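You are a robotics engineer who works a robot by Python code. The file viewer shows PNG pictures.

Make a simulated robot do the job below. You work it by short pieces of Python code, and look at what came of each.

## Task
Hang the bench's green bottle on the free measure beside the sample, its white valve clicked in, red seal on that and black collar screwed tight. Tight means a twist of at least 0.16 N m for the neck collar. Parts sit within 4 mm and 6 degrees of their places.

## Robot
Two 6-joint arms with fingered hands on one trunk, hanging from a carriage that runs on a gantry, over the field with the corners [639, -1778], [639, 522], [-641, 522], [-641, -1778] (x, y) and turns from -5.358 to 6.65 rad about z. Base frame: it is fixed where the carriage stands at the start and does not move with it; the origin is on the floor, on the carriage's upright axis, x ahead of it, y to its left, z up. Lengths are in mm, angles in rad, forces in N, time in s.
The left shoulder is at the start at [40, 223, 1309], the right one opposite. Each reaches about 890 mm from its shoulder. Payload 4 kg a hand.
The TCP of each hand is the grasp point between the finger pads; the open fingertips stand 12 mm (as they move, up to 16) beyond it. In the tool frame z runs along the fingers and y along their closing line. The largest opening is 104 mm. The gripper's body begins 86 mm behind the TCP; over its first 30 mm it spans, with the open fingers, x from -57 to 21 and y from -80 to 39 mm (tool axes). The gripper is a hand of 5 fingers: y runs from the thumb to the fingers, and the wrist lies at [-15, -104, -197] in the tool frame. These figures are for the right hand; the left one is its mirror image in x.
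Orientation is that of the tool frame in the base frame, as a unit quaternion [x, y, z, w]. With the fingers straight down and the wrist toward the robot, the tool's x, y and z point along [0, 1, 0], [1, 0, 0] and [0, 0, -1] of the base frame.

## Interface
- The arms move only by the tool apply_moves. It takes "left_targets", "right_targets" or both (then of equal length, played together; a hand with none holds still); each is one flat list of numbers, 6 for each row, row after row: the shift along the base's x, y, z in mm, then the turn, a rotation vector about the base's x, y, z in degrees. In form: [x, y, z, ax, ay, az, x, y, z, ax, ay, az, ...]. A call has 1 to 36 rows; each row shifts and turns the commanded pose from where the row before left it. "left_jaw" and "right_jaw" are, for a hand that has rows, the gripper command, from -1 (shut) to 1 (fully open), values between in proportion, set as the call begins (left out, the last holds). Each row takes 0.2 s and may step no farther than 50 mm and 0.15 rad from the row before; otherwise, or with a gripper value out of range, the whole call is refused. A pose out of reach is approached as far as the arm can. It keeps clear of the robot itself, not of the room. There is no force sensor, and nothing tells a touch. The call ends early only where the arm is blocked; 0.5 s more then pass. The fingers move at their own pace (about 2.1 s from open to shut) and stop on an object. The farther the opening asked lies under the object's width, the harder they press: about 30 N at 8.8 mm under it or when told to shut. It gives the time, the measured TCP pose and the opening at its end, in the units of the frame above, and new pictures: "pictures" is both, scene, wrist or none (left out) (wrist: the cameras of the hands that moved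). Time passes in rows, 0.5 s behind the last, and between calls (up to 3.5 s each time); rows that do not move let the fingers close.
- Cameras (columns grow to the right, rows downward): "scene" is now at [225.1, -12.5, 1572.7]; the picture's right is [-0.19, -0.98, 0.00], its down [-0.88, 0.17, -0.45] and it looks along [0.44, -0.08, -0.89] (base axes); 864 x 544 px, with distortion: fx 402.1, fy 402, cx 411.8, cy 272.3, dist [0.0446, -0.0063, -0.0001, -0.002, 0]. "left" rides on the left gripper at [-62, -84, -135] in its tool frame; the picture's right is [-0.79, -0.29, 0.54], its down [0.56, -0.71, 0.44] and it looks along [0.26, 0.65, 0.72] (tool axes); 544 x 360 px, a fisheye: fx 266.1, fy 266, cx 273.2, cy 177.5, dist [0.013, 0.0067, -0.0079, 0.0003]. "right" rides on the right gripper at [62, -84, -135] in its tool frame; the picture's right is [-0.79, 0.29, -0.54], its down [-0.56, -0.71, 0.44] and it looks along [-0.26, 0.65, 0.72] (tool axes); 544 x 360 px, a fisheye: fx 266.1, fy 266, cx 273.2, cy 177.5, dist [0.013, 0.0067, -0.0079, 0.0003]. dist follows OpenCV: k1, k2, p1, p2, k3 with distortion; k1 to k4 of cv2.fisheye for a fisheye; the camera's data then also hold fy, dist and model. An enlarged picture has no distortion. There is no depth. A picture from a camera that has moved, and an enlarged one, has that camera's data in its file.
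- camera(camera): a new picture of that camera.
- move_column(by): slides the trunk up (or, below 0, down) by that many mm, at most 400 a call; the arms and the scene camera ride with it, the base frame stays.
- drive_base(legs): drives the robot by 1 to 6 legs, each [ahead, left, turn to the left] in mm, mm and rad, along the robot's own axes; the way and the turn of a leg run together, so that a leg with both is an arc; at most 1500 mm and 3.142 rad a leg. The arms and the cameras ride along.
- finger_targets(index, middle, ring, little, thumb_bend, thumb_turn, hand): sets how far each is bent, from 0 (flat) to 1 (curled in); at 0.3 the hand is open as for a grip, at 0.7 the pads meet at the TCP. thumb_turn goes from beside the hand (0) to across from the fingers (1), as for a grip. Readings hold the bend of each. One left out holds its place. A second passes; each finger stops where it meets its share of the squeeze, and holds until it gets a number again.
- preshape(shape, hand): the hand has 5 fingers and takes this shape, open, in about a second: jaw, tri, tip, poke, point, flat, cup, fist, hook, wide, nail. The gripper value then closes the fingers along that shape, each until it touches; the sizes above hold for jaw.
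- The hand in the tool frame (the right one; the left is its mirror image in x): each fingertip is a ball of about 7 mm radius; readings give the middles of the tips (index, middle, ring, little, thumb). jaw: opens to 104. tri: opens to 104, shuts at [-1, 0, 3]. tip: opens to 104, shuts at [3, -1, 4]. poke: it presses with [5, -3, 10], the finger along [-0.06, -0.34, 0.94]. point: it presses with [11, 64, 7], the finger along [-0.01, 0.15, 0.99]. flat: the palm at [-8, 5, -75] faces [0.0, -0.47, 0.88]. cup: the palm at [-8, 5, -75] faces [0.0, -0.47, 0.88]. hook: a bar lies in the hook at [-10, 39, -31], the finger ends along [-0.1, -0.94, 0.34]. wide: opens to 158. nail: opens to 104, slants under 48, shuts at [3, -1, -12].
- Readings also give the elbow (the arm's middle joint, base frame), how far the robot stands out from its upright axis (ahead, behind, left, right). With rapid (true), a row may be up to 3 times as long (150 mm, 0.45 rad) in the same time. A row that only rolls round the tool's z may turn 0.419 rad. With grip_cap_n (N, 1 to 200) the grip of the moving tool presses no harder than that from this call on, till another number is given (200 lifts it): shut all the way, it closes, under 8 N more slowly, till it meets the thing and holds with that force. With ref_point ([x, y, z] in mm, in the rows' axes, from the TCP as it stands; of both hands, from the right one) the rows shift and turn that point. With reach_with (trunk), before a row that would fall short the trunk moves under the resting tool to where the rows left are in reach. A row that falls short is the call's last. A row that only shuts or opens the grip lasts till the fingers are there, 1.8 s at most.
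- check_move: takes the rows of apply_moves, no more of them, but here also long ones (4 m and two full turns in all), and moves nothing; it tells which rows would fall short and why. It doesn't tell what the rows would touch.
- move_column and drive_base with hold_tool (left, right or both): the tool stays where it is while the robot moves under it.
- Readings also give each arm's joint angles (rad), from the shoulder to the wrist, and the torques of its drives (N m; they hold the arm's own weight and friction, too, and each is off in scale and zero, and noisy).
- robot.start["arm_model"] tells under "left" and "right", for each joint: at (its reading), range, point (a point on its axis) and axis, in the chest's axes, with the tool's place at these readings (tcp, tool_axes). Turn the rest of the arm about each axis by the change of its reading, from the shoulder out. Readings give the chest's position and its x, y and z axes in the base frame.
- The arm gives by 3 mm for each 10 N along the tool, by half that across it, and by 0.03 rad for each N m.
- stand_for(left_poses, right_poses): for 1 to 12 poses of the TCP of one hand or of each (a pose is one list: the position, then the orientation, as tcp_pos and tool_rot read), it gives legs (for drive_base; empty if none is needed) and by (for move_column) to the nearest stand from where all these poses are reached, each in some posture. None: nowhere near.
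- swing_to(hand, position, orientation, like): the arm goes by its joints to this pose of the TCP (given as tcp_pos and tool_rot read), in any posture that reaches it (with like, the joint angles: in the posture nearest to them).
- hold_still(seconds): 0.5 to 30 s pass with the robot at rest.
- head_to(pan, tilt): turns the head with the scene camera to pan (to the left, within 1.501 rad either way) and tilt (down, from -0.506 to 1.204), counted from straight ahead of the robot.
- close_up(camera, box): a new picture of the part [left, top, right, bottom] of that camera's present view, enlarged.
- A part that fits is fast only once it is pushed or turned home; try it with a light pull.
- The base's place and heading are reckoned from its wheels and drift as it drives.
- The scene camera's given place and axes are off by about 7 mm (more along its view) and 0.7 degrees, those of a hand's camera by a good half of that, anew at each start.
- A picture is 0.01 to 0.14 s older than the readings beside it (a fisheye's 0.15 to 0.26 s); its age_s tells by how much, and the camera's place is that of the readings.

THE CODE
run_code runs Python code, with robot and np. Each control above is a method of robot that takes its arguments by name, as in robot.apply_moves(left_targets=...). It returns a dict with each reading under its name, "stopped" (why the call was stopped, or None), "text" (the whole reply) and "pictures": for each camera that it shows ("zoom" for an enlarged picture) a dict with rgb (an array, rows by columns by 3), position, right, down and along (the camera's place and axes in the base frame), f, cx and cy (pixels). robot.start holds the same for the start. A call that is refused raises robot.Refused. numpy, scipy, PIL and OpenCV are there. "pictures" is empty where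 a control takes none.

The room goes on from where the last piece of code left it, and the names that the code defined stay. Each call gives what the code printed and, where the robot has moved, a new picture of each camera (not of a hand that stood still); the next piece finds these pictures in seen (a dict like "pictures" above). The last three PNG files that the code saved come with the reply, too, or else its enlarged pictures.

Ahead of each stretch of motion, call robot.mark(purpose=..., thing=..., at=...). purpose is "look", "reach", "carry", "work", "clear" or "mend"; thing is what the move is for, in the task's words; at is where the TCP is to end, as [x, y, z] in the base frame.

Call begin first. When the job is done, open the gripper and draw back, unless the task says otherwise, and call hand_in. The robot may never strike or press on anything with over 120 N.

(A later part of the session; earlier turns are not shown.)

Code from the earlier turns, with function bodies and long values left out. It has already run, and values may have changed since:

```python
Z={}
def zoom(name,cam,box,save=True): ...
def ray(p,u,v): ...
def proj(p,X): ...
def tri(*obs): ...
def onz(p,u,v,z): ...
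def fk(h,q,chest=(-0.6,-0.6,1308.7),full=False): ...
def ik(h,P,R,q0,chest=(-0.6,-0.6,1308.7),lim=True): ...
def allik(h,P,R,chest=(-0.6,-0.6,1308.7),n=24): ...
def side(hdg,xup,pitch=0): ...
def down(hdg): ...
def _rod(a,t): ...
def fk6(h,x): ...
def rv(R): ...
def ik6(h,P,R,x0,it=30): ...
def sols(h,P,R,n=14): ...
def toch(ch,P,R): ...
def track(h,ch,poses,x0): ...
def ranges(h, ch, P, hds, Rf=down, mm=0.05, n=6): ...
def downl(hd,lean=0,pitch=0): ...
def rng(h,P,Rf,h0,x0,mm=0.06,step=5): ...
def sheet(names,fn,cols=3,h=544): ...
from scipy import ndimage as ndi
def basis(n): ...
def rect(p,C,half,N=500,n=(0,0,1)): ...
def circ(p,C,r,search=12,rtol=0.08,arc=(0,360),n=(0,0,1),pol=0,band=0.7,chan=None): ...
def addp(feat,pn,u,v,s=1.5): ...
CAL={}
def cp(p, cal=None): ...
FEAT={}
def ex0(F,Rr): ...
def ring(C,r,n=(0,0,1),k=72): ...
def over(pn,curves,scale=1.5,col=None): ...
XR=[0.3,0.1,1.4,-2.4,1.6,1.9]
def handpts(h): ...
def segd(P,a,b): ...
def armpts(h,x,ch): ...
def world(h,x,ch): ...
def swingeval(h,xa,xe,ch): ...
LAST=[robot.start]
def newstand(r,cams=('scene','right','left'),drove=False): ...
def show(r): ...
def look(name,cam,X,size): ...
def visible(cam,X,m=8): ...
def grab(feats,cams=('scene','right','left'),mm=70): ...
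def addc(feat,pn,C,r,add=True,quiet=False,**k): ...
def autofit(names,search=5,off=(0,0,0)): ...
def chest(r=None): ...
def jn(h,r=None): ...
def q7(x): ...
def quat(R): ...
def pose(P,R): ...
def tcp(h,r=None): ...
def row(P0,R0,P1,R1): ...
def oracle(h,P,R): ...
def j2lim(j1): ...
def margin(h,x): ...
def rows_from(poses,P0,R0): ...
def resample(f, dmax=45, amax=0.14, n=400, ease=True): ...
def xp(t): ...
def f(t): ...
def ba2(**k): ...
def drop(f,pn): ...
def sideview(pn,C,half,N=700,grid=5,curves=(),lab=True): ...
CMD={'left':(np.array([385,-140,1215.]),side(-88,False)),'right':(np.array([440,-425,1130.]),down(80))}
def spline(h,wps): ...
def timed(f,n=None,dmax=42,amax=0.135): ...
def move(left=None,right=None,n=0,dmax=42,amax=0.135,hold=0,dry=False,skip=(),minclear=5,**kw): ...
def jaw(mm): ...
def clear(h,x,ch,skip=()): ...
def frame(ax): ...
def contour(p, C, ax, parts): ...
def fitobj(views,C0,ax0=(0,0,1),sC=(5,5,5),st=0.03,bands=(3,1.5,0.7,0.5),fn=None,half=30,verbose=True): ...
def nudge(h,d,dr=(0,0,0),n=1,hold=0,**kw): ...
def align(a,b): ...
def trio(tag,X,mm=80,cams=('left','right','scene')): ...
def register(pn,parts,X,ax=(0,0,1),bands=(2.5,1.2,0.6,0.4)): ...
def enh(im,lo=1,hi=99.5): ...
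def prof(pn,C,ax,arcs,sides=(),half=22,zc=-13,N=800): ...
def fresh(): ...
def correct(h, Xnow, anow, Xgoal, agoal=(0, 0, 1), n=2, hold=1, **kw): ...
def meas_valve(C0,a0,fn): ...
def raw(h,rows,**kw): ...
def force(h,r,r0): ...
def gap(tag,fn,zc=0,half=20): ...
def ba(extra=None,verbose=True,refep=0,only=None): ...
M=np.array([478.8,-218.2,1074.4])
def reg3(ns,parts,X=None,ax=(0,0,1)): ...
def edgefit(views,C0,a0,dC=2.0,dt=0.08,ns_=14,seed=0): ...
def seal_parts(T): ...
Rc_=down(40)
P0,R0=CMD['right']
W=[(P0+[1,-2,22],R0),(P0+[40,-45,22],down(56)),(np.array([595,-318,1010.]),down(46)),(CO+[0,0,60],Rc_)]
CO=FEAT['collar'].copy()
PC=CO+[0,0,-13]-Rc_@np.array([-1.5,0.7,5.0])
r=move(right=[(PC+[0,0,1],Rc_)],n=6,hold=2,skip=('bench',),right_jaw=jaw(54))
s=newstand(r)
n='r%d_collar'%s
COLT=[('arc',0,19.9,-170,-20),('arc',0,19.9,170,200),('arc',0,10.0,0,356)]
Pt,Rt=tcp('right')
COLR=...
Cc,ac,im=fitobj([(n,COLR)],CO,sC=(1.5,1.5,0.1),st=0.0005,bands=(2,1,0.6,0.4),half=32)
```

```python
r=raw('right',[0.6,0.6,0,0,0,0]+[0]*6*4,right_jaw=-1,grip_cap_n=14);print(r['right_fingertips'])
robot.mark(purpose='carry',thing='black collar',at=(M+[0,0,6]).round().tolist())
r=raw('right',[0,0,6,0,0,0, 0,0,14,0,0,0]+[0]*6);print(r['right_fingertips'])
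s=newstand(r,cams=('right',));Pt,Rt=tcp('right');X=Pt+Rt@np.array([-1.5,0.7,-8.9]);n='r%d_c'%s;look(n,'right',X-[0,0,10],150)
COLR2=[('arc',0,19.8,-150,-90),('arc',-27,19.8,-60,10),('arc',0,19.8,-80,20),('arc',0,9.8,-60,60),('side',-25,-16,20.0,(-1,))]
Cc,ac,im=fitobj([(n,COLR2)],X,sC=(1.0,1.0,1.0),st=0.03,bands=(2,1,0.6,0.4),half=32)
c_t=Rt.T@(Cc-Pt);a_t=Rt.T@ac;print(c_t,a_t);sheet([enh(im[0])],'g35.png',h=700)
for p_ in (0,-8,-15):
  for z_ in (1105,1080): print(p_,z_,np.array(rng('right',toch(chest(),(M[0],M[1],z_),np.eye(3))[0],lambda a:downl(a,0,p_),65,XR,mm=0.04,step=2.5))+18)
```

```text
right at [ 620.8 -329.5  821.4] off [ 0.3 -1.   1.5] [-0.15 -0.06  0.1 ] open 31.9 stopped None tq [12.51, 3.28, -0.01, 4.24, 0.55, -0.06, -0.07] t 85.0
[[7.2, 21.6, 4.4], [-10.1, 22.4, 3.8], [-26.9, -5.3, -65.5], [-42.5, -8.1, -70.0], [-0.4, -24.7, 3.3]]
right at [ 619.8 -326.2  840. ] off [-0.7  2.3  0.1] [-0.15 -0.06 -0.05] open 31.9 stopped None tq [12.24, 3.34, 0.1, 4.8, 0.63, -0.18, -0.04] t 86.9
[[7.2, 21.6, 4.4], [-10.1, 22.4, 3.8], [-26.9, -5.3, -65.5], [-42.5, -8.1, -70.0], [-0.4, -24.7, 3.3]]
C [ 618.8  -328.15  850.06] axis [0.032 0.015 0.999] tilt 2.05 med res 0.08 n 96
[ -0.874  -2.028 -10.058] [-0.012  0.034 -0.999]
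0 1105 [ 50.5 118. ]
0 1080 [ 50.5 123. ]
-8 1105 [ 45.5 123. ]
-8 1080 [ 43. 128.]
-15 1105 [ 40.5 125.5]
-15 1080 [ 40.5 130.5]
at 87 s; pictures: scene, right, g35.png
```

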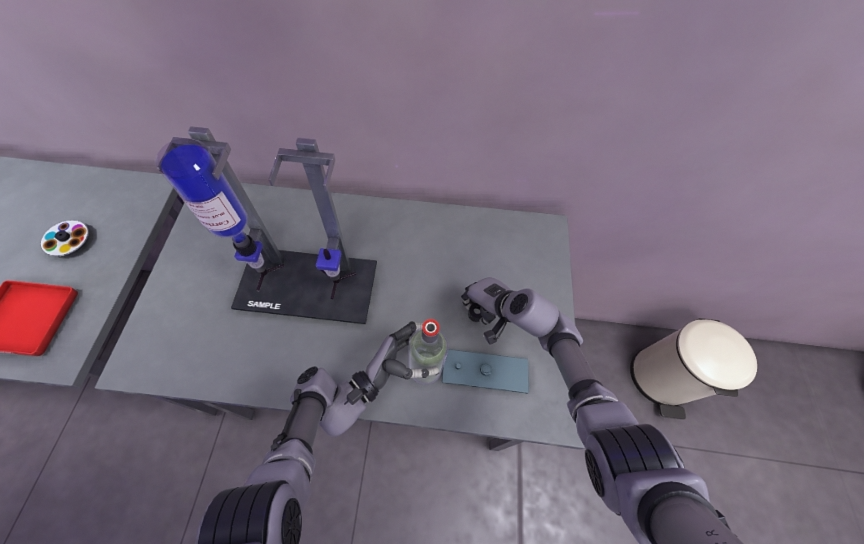

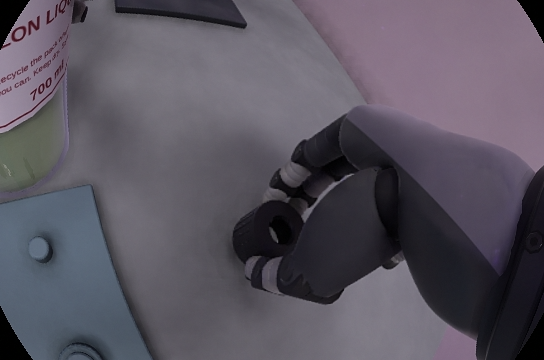

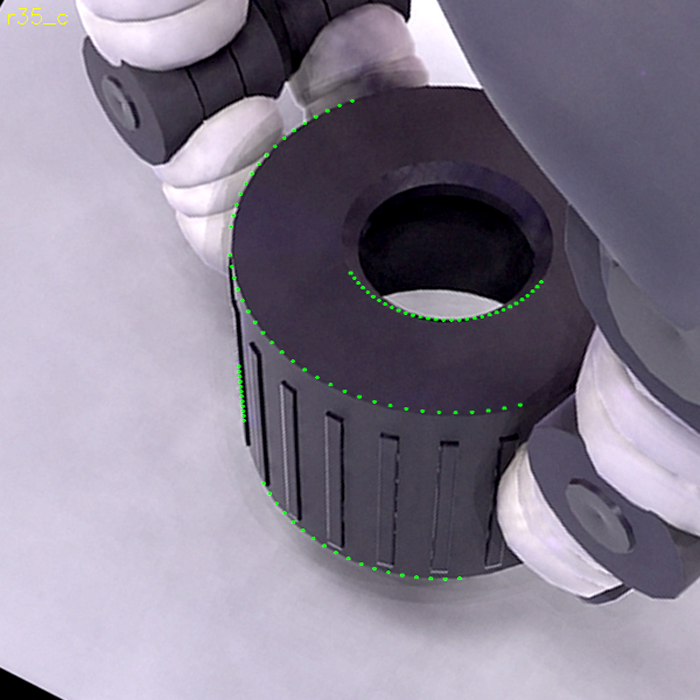

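```python
R1=down(112);R1=align(R1@a_t,np.array([0,0,1.]))@R1;P1=M+[0,0,43]-R1@c_t;P0=CMD['right'][0]
W=[(P0+[-3,0,60],down(44)),(np.array([590,-315,1040.]),down(68)),(np.array([535,-270,1112.]),down(95)),(P1+[10,-10,4],down(110)),(P1,R1)]
r=move(right=W,n=16,hold=2,skip=('bench','neck'))
if r:
    print(r['right_fingertips']);s=newstand(r);ns=trio('m',M+[0,0,15],105)
    sheet([enh(sideview(n,M+[0,0,18],40)[0]) for n in ns],'g36.png',h=660)
```

```text
right rows 16 margin 0.11 err 0.0 ('body', 60) end [ 0.37  0.07  1.57 -2.35  1.89  1.75]
right at [ 474.7 -213.7 1106.6] off [-2.5  2.6 -0.8] [-0.04 -0.17 -0.1 ] open 31.8 q [ 0.365  0.066  1.571 -2.354  1.885  1.747]
stopped None chest [14.4, -268.8, 1490.1] t 91.0
[[7.2, 21.6, 4.4], [-10.1, 22.4, 3.8], [-26.9, -5.3, -65.5], [-42.5, -8.1, -70.0], [-0.4, -24.7, 3.3]]
at 91 s; pictures: scene, right, g36.png
```

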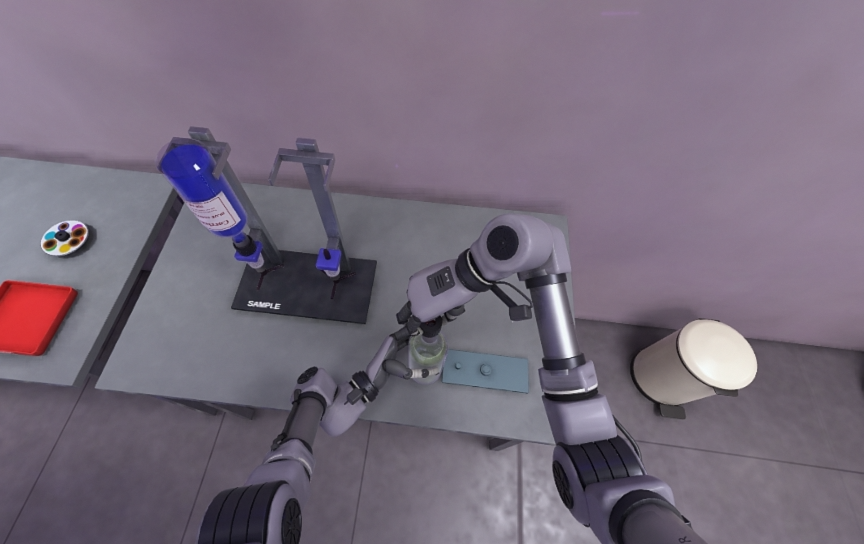

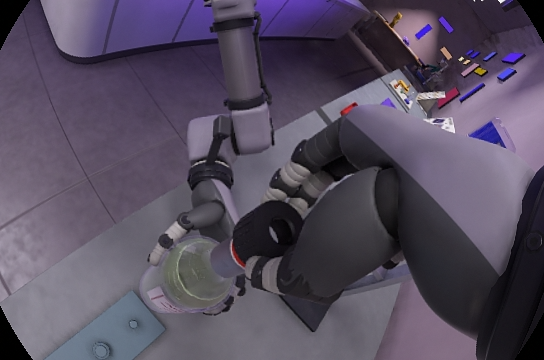

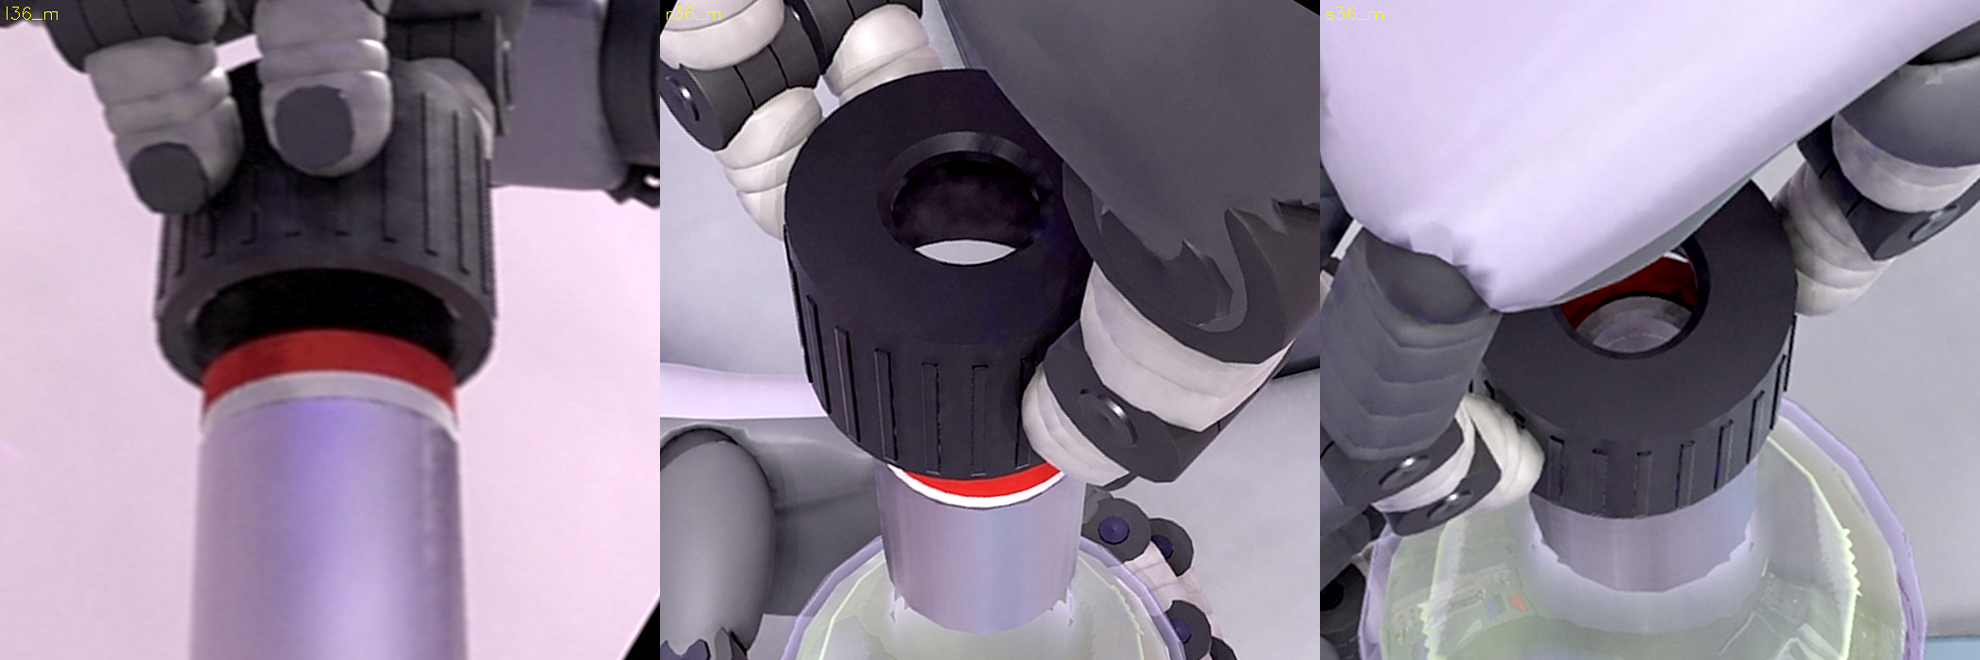

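```python
NL3=[('side',-32,-2,14.72),('arc',0,14.72,-70,70),('arc',3,14.58,-70,70)]
NR3=[('side',-32,-14,14.72),('arc',0,14.72,-40,40),('arc',-35.6,14.72,-60,60)];NS3=[('side',-34,-26,14.72),('arc',-35.6,14.72,-75,75)]
ims=reg3(ns,(NL3,NR3,NS3))
CLp=[('side',-26,-17,19.95),('arc',-27,19.8,60,125),('arc',-27,19.8,-125,-60),('arc',-27,15.7,-70,70)]
CRp=[('arc',0,19.8,-165,-90),('arc',-27,19.8,-70,20),('arc',0,9.8,-60,60),('side',-25,-10,20.0,(-1,))]
CSp=[('arc',0,19.8,70,140),('arc',-27,19.8,-35,60),('arc',0,9.8,-60,90),('side',-24,-6,20.0,(1,))]
Pt,Rt=tcp('right');vs=list(zip(ns,(CLp,CRp,CSp)))
C0,a0=edgefit(vs,Pt+Rt@c_t,(0,0,1),dC=1.0,dt=0.02,ns_=5)
Cc,ac,i2=fitobj(vs,C0,a0,sC=(2,2,2),st=0.04,bands=(0.8,0.5,0.4),half=30);print(Cc-M,Cc-27*ac-M,Rt.T@(Cc-Pt))
sheet([enh(i) for i in ims+i2],'f36.png',cols=3,h=560)
```

```text
reg l36_m [ 0.58 -0.82 -1.37]
reg r36_m [ 0.83 -1.33 -0.69]
reg s36_m [ 1.3  -0.96  0.48]
[np.float32(-2.07), np.float32(-2.07), np.float32(-2.07), np.float32(-2.07), np.float32(-2.07)]
C [ 477.84 -216.88 1114.23] axis [ 0.028 -0.039  0.999] tilt 0.49 med res 0.10 n 227
[-0.961  1.322 39.834] [-1.715  2.386 12.865] [-1.837 -3.875 -7.736]
at 91 s; pictures: f36.png
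```

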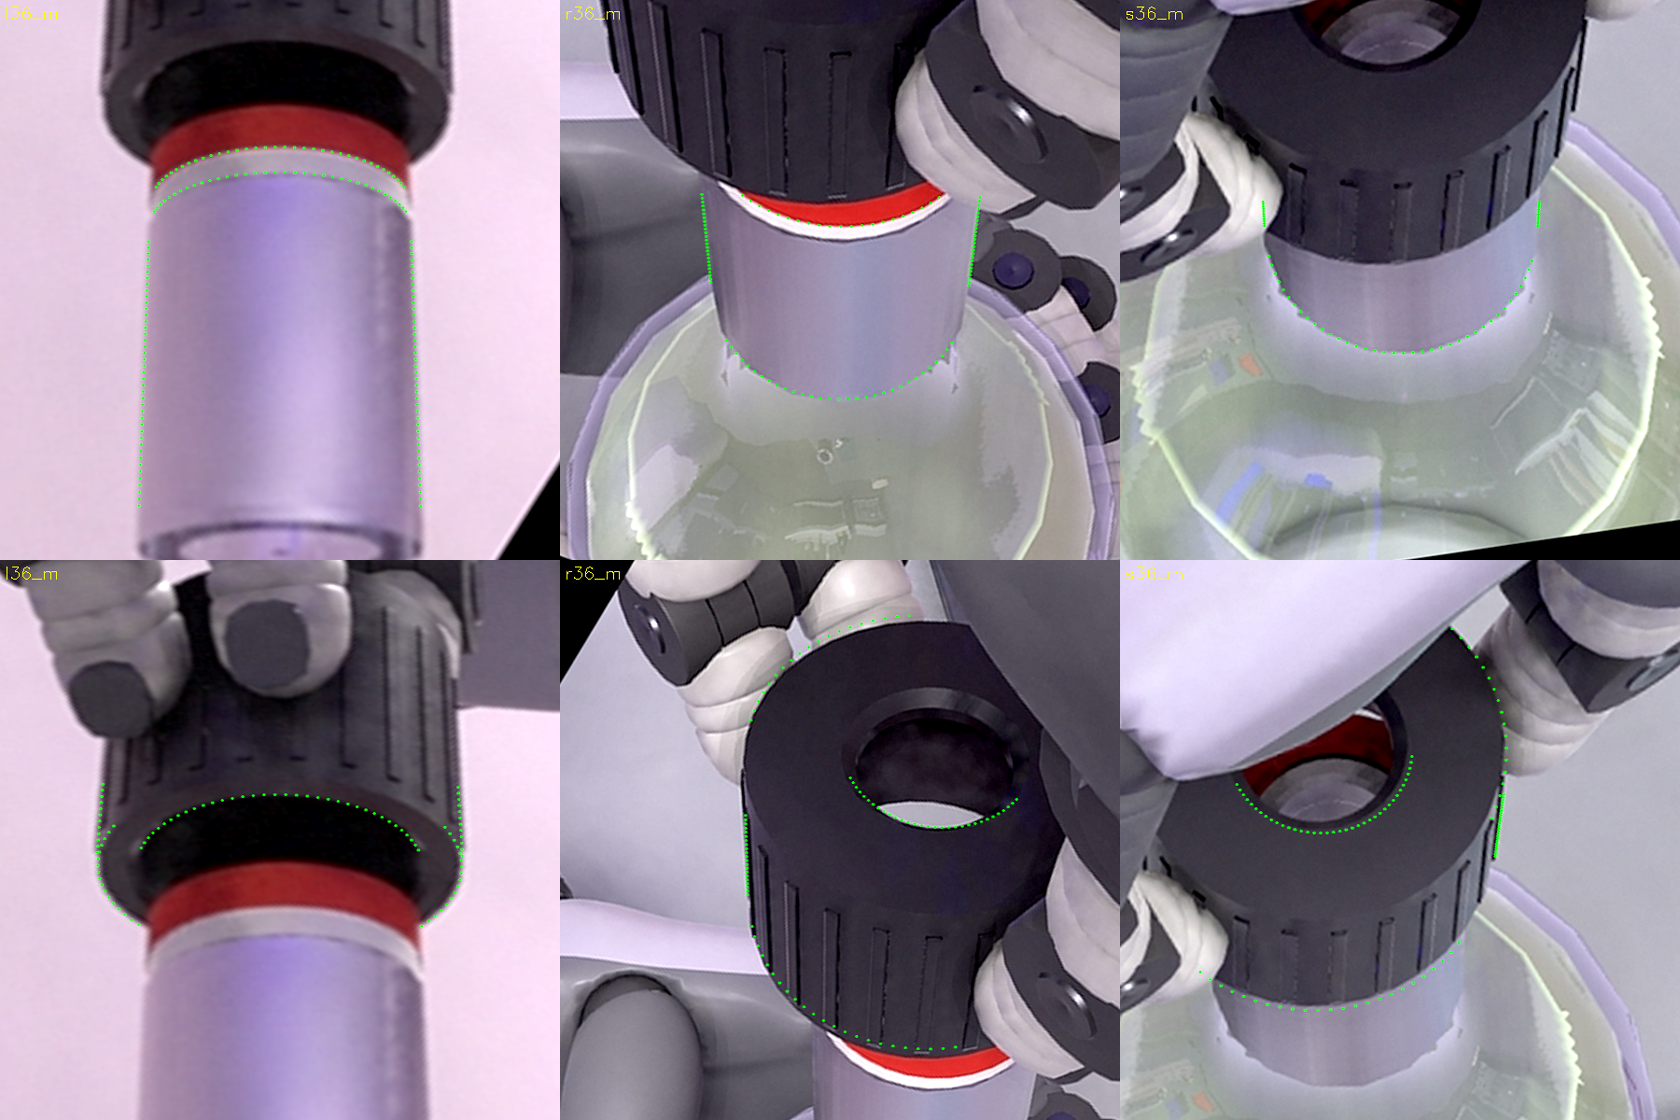

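```python
NR3=[('side',-32,-14,14.72),('arc',0,14.72,-45,45),('arc',3,14.58,-45,45),('arc',-36,14.72,-60,60)];NS3=[('side',-34,-26,14.72),('arc',-36,14.72,-75,75)]
def reg1(n,parts,X,d0):
    k=(Z[n]['cam'],Z[n]['stand']);q=cp(Z[n]);CAL[k]=CAL[k]+np.r_[np.stack([q['right'],q['down'],q['along']])@np.array(d0),0,0,0]
    C,a,im=fitobj([(n,parts)],X,sC=(0.4,0.4,0.4),st=0.002,bands=(0.7,0.4),verbose=True)
    q=cp(Z[n]);d=X-C;u=frame(X-q['position']);d=d-u*(d@u)*0.7;CAL[k]=CAL[k]+np.r_[np.stack([q['right'],q['down'],q['along']])@d,0,0,0];return im
q=cp(Z[ns[1]]);u=frame(M-q['position']);up=frame(np.array([0,0,1.])-u*u[2])
ims=reg1(ns[1],NR3,M,up*1.3)+reg1(ns[2],NS3,M,(0,0,0))
C0,a0=edgefit(vs,Cc+[0.3,0.5,0.5],(0.01,-0.01,1),dC=1.0,dt=0.02,ns_=5)
Cc,ac,i2=fitobj(vs,C0,a0,sC=(2,2,2),st=0.04,bands=(0.8,0.5,0.4),half=30);print(Cc-M,Cc-27*ac-M,Rt.T@(Cc-Pt))
sheet([enh(i) for i in i2+ims],'f36.png',cols=3,h=560)
```

```text
C [ 478.7  -218.14 1074.65] axis [ 0.    -0.001  1.   ] tilt 0.04 med res 0.08 n 122
C [ 478.92 -218.2  1074.41] axis [-0. -0.  1.] tilt 0.01 med res 0.08 n 55
[np.float32(-2.35), np.float32(-2.35), np.float32(-2.35), np.float32(-2.35), np.float32(-2.35)]
C [ 477.93 -216.48 1114.89] axis [ 0.018 -0.011  1.   ] tilt 0.18 med res 0.09 n 286
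[-0.872  1.725 40.488] [-1.371  2.034 13.494] [-2.079 -3.513 -8.375]
at 91 s; pictures: f36.png
```

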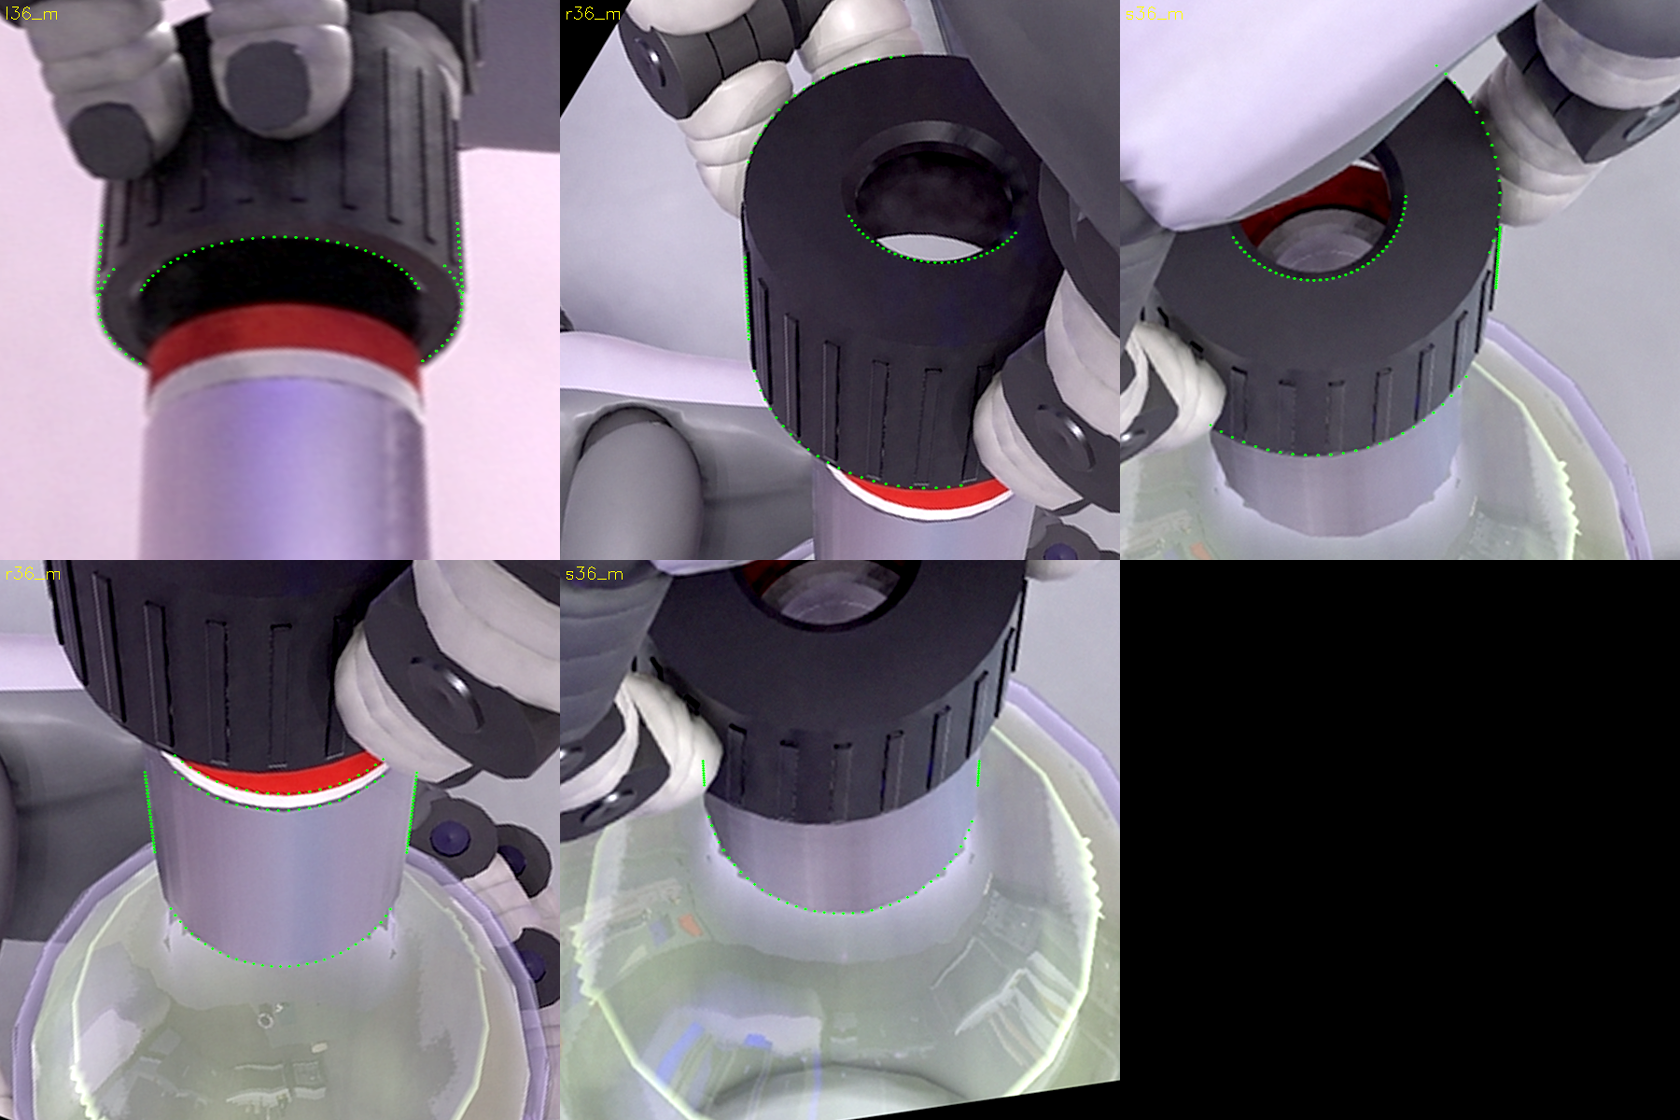

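```python
Pt,Rt=tcp('right');Xb=Cc-27*ac;dR=_rod((0,0,1),np.radians(7))@align(ac,np.array([0,0,1.]))
goal=Xb+np.array([0.5,-0.9,-3.3]);P2=goal+dR@(Pt-Xb)
r=nudge('right',P2-Pt,np.degrees(rv(dR)),n=2,hold=2)
def meas_collar(C0,fn,parts=None,regs=None,a0=(0,0,1)):
    s=newstand(LAST[0]);ns=trio('m',M+[0,0,8],105);ims=[]
    for n,p_ in zip(ns,regs or (NL3,NR3,NS3)):
        c=Z[n]['cam'];prev=[k for k in CAL if not isinstance(k,str) and k[0]==c and k[1]<s];CAL[(c,s)]=CAL[max(prev,key=lambda k:k[1])].copy()
        C,a=edgefit([(n,p_)],M,(0,0,1),dC=0.8,dt=0.0,ns_=1) if False else (M,None)
        Cq,aq,im=fitobj([(n,p_)],M,sC=(0.6,0.6,0.6),st=0.002,bands=(1.6,1.0,0.5),verbose=False)
        q=cp(Z[n]);d=M-Cq;u=frame(M-q['position']);d=d-u*(d@u)*0.85;CAL[(c,s)]+=np.r_[np.stack([q['right'],q['down'],q['along']])@d,0,0,0];print('reg',n,d.round(2));ims+=im
    vs=list(zip(ns,parts or (CLp,CRp,CSp)));C1,a1=edgefit(vs,np.array(C0,float),a0,dC=1.0,dt=0.015,ns_=4)
    C,a,i2=fitobj(vs,C1,a1,sC=(2,2,2),st=0.04,bands=(0.8,0.5,0.4),half=30);print('top',C-M,'bottom',C-27*a-M)
    sheet([enh(i) for i in i2+ims],fn,cols=3,h=520);return C,a
NR3=[('side',-32,-14,14.72),('arc',0,14.72,-30,30),('arc',-36,14.72,-60,60)]
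CLp=[('side',-26,-17,19.95),('arc',-27,19.8,60,110),('arc',-27,19.8,-110,-60),('arc',-27,15.7,-60,60)]
Cc,ac=meas_collar(M+[0,0,37],'f37.png')
```

```text
right at [ 476.7 -215.6 1103.4] off [-0.4  1.8 -0.6] [-0.01  0.11 -0.05] open 31.9 stopped None tq [12.04, -0.25, 0.0, 4.84, 0.88, 0.02, -0.08] t 92.5
reg l37_m [-0.19 -0.1   0.3 ]
reg r37_m [-0.94 -0.27 -0.48]
reg s37_m [-0.42 -0.01 -0.14]
[np.float32(-2.22), np.float32(-2.22), np.float32(-2.22), np.float32(-2.22)]
C [ 477.68 -216.93 1110.89] axis [ 0.004 -0.023  1.   ] tilt 0.29 med res 0.09 n 258
top [-1.117  1.27  36.491] bottom [-1.213  1.88   9.498]
at 92 s; pictures: scene, right, f37.png
```

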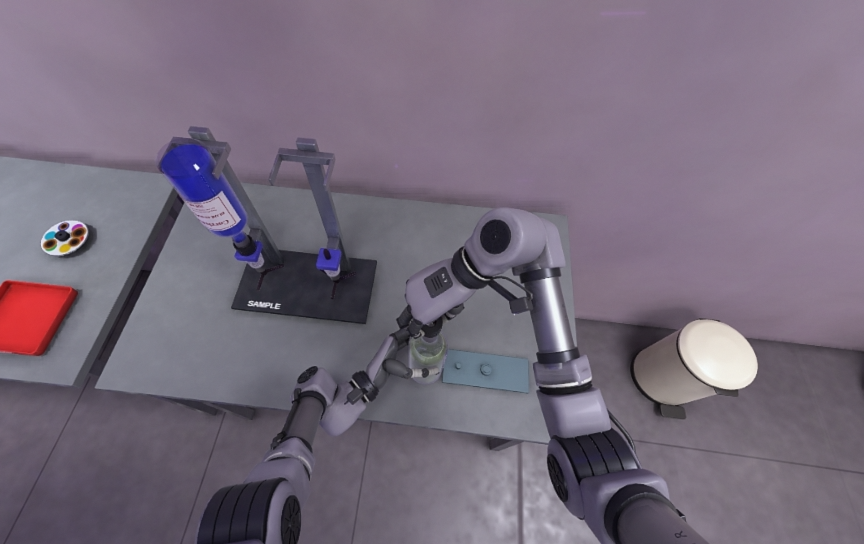

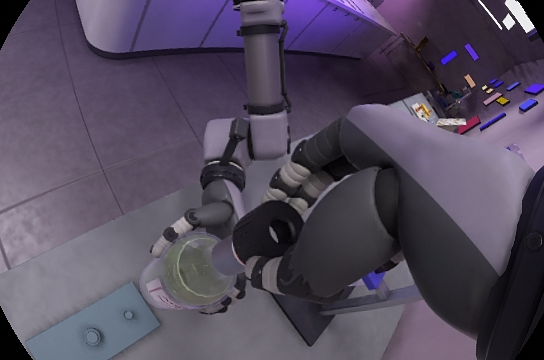

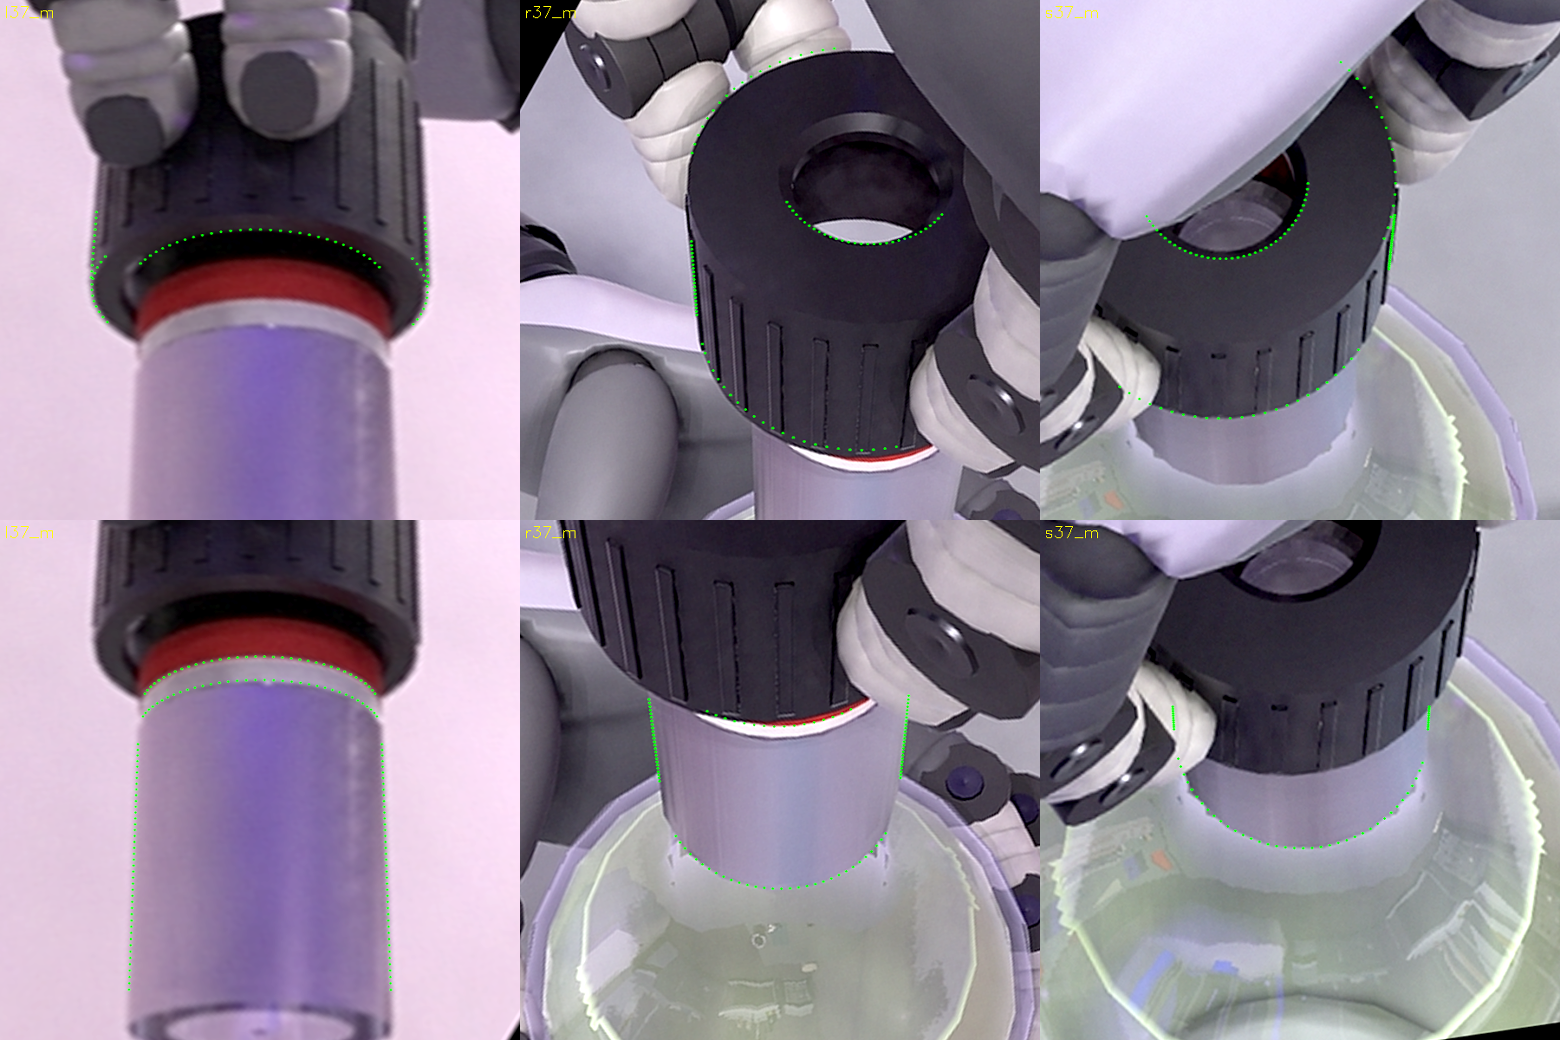

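```python
r0=LAST[0]
r=raw('right',[0.9,-1.6,-0.5,0,0,0, 0,0,-2,0,0,0, 0,0,-3,0,0,0, 0,0,-5,0,0,0, 0,0,-5,0,0,0, 0,0,-4,0,0,0]+[0]*6*2);print(force('right',r,r0),r['right_fingertips'])
CLB=[('side',-26,-17,19.95),('arc',-27,19.8,-80,80),('arc',-27,19.8,95,120),('arc',-27,19.8,-120,-95)]
NLC=[('side',-34,-22,14.72),('arc',-36,14.72,-70,70),('arc',-36,14.72,110,250)]
def collar_state(fn=None,guess=14,extra=()):
    s=newstand(LAST[0]);ns=trio('m',M+[0,0,-8],100)
    prev=max([k for k in CAL if not isinstance(k,str) and k[0]=='left' and k[1]<s],key=lambda k:k[1]);CAL[('left',s)]=CAL[prev].copy()
    ims=[enh(sideview(n,M+[0,0,-8],36)[0]) for n in ns]
    if fn: sheet(list(extra)+ims,fn,h=620)
    return ns,ims
ns,_=collar_state('g38.png')
```

```text
right at [ 477.8 -219.3 1085.1] off [-0.2 -0.3  0.6] [ 0.18 -0.2  -0.06] open 31.9 stopped None tq [9.43, 1.74, 0.07, 3.39, 0.08, 0.22, -0.09] t 94.5
[-0.2 -2.4 -5. ] [[7.2, 21.6, 4.4], [-10.0, 21.9, 3.0], [-26.5, -3.9, -66.8], [-42.5, -7.3, -71.3], [0.2, -23.8, 2.6]]
at 95 s; pictures: scene, right, g38.png
```

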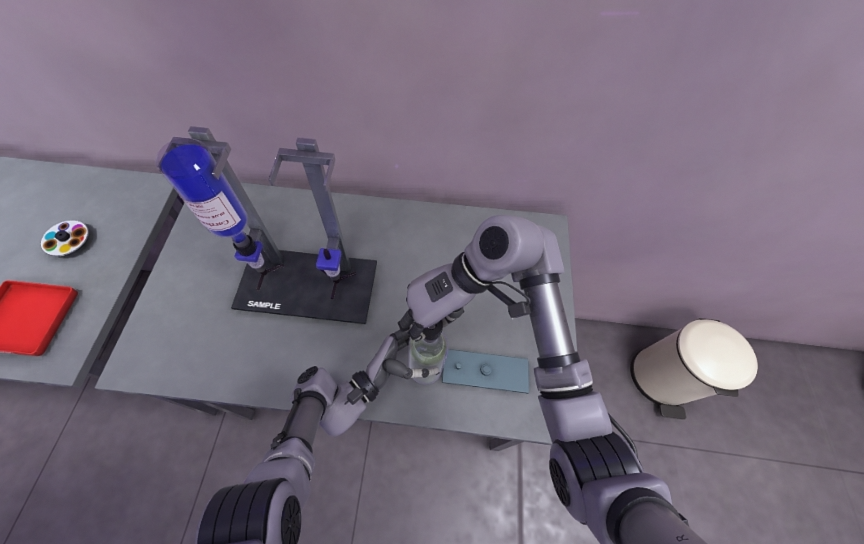

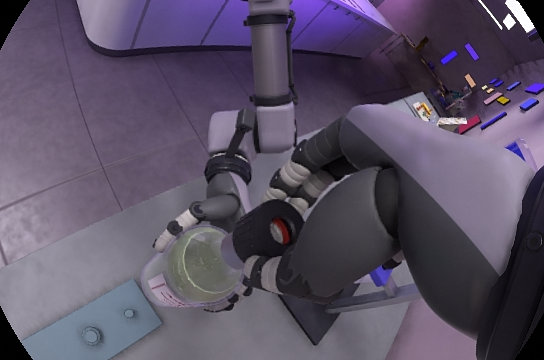

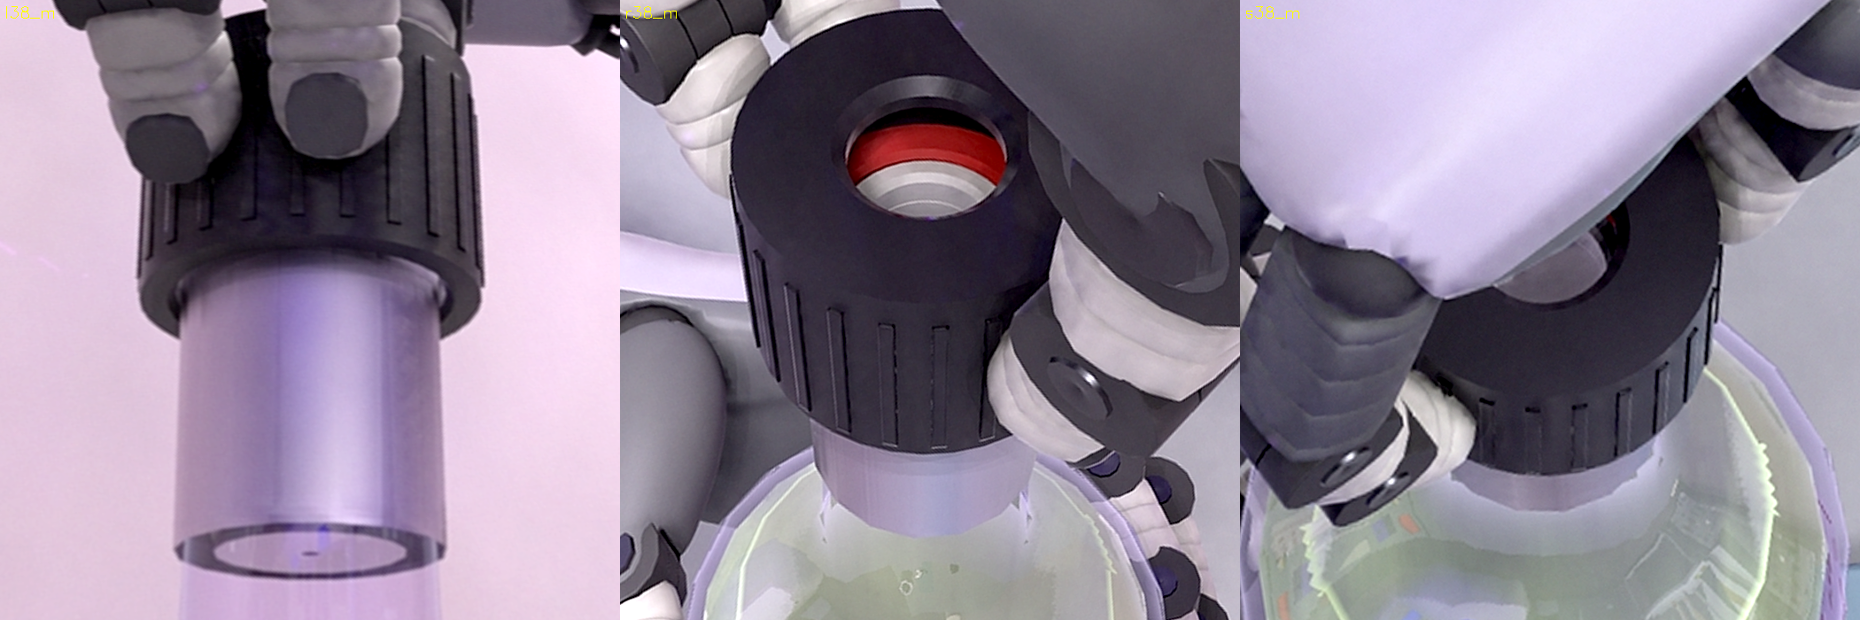

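```python
def collar_meas(n,guess):
    k=('left',Z[n]['stand'])
    Cq,aq,i1=fitobj([(n,NLC)],M,sC=(0.6,0.6,0.6),st=0.003,bands=(1.6,1.0,0.5),verbose=False)
    q=cp(Z[n]);d=M-Cq;u=frame(M-q['position']);d=d-u*(d@u)*0.85;CAL[k]=CAL[k]+np.r_[np.stack([q['right'],q['down'],q['along']])@d,0,0,0]
    parts=[('side',-26,-19,19.95),('arc',-27,19.8,70,122),('arc',-27,19.8,-122,-70)]
    p=cp(Z[n]);f=np.sqrt(p['rgb'].astype(np.float32)+4).mean(2);m=ndi.gaussian_gradient_magnitude(f,1.2);zs=np.arange(guess-6,guess+6,0.1);sc=[]
    for z_ in zs:
        uv=proj(p,contour(p,M+[0,0,z_],np.array([0,0,1.]),[('arc',-27,19.8,96,124),('arc',-27,19.8,-124,-96)])[0]);sc.append(ndi.map_coordinates(m,[uv[:,1],uv[:,0]],order=1).mean())
    C,a,i2=fitobj([(n,parts)],M+[0,0,zs[np.argmax(sc)]],sC=(0.1,0.1,1),st=0.003,bands=(0.8,0.5),verbose=False,half=32)
    # rib phase from the lower part of the wall
    u=frame((p['position']-M)*[1,1,0]);a0=np.degrees(np.arctan2(u[1],u[0]));A=np.radians(a0+np.arange(-58,58,0.25));zz=np.arange(-23,-18,0.25)
    X=C+np.stack([20.05*np.cos(A)[:,None]+0*zz,20.05*np.sin(A)[:,None]+0*zz,0*A[:,None]+zz],-1);uv=proj(p,X.reshape(-1,3))
    g=ndi.map_coordinates(f,[uv[:,1],uv[:,0]],order=1).reshape(len(A),-1).mean(1);g=np.abs(g-ndi.gaussian_filter1d(g,12))
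    ph=np.degrees(np.angle((g*np.exp(1j*24*A)).sum()))/24%15
    print('reg',d.round(2),'collar top',(C-M).round(2),'tilt',a[:2].round(3),'rib phase %.1f'%ph)
    return C,ph,[enh(i2[0]),enh(i1[0])]
Cc,ph,ims=collar_meas(ns[0],19);sheet(ims,'f38.png',h=600)
```

```text
reg [ 0.05 -0.02  0.3 ] collar top [-0.03  0.01 19.95] tilt [ 0.    -0.002] rib phase 9.2
at 95 s; pictures: f38.png
```

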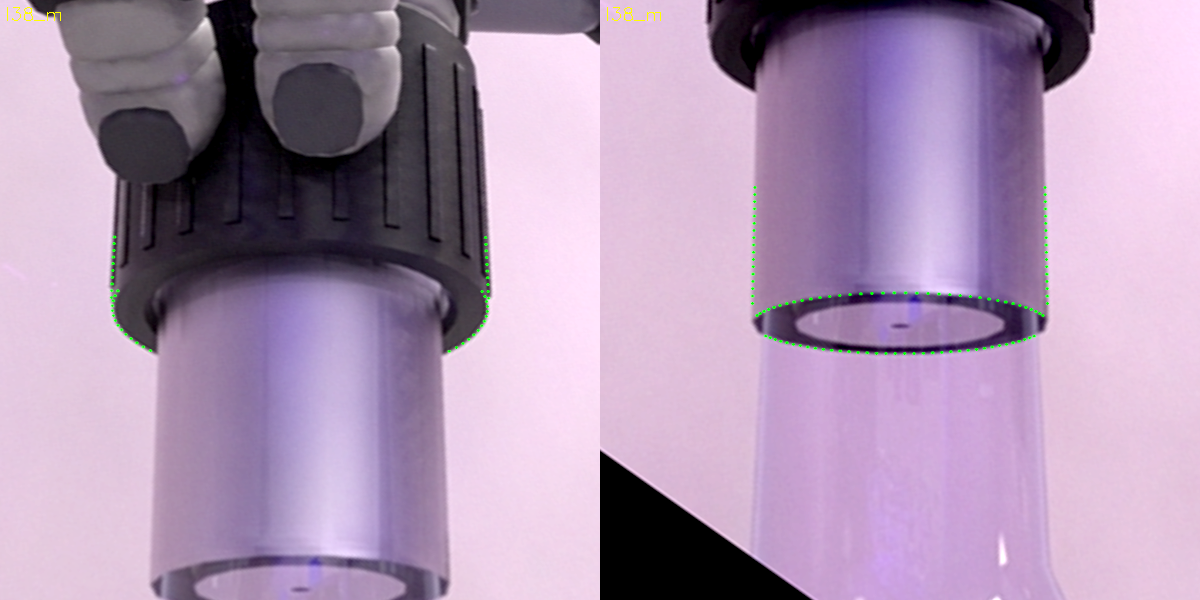

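```python
def turn_f(h,piv,deg,dz):
    P0,R0=CMD[h];piv=np.array(piv,float)
    def f(t):
        Rz=_rod((0,0,1),np.radians(deg*t));return piv+Rz@(P0-piv)+[0,0,dz*t],Rz@R0
    return f
P0,R0=CMD['right'];piv=P0+R0@np.array([-1.4,-2.6,0]);print(piv-M)
robot.mark(purpose='work',thing='black collar',at=[479,-217,1083])
r=move(right=turn_f('right',piv,-66,-1.0),hold=1,skip=('neck',))
if r:
    print(force('right',r,r0),r['right_fingertips'],r['right_joint torques'],r['left_joint torques'],r['left_opening'])
    ns,im0=collar_state();Cc,ph,ims=collar_meas(ns[0],19);sheet([ims[0]]+im0[1:],'f39.png',h=600)
```

```text
[ 1.651 -2.366 10.116]
right rows 10 margin 0.07 err 0.0 ('body', 72) end [ 0.08  0.01  1.96 -2.79  1.47  2.59]
right at [ 480.3 -216.5 1086.2] off [-0.6  1.1  2.7] [ 0.22 -0.16  0.15] open 31.9 q [ 0.077  0.002  1.963 -2.789  1.466  2.587]
stopped None chest [15.2, -268.3, 1489.1] t 97.2
[ 1.3  1.9 -8.7] [[7.2, 21.6, 4.4], [-10.0, 21.9, 3.0], [-26.5, -3.9, -66.8], [-42.5, -7.3, -71.3], [1.1, -24.7, 2.8]] [7.22, -0.03, 0.04, 3.4, -0.18, -0.35, -0.16] [12.09, -3.73, -0.92, 3.72, 0.67, -1.11, 0.29] 63.3
reg [-0.43 -0.54 -0.09] collar top [ 0.03 -0.01 19.47] tilt [0.001 0.003] rib phase 3.6
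at 97 s; pictures: scene, right, f39.png
```

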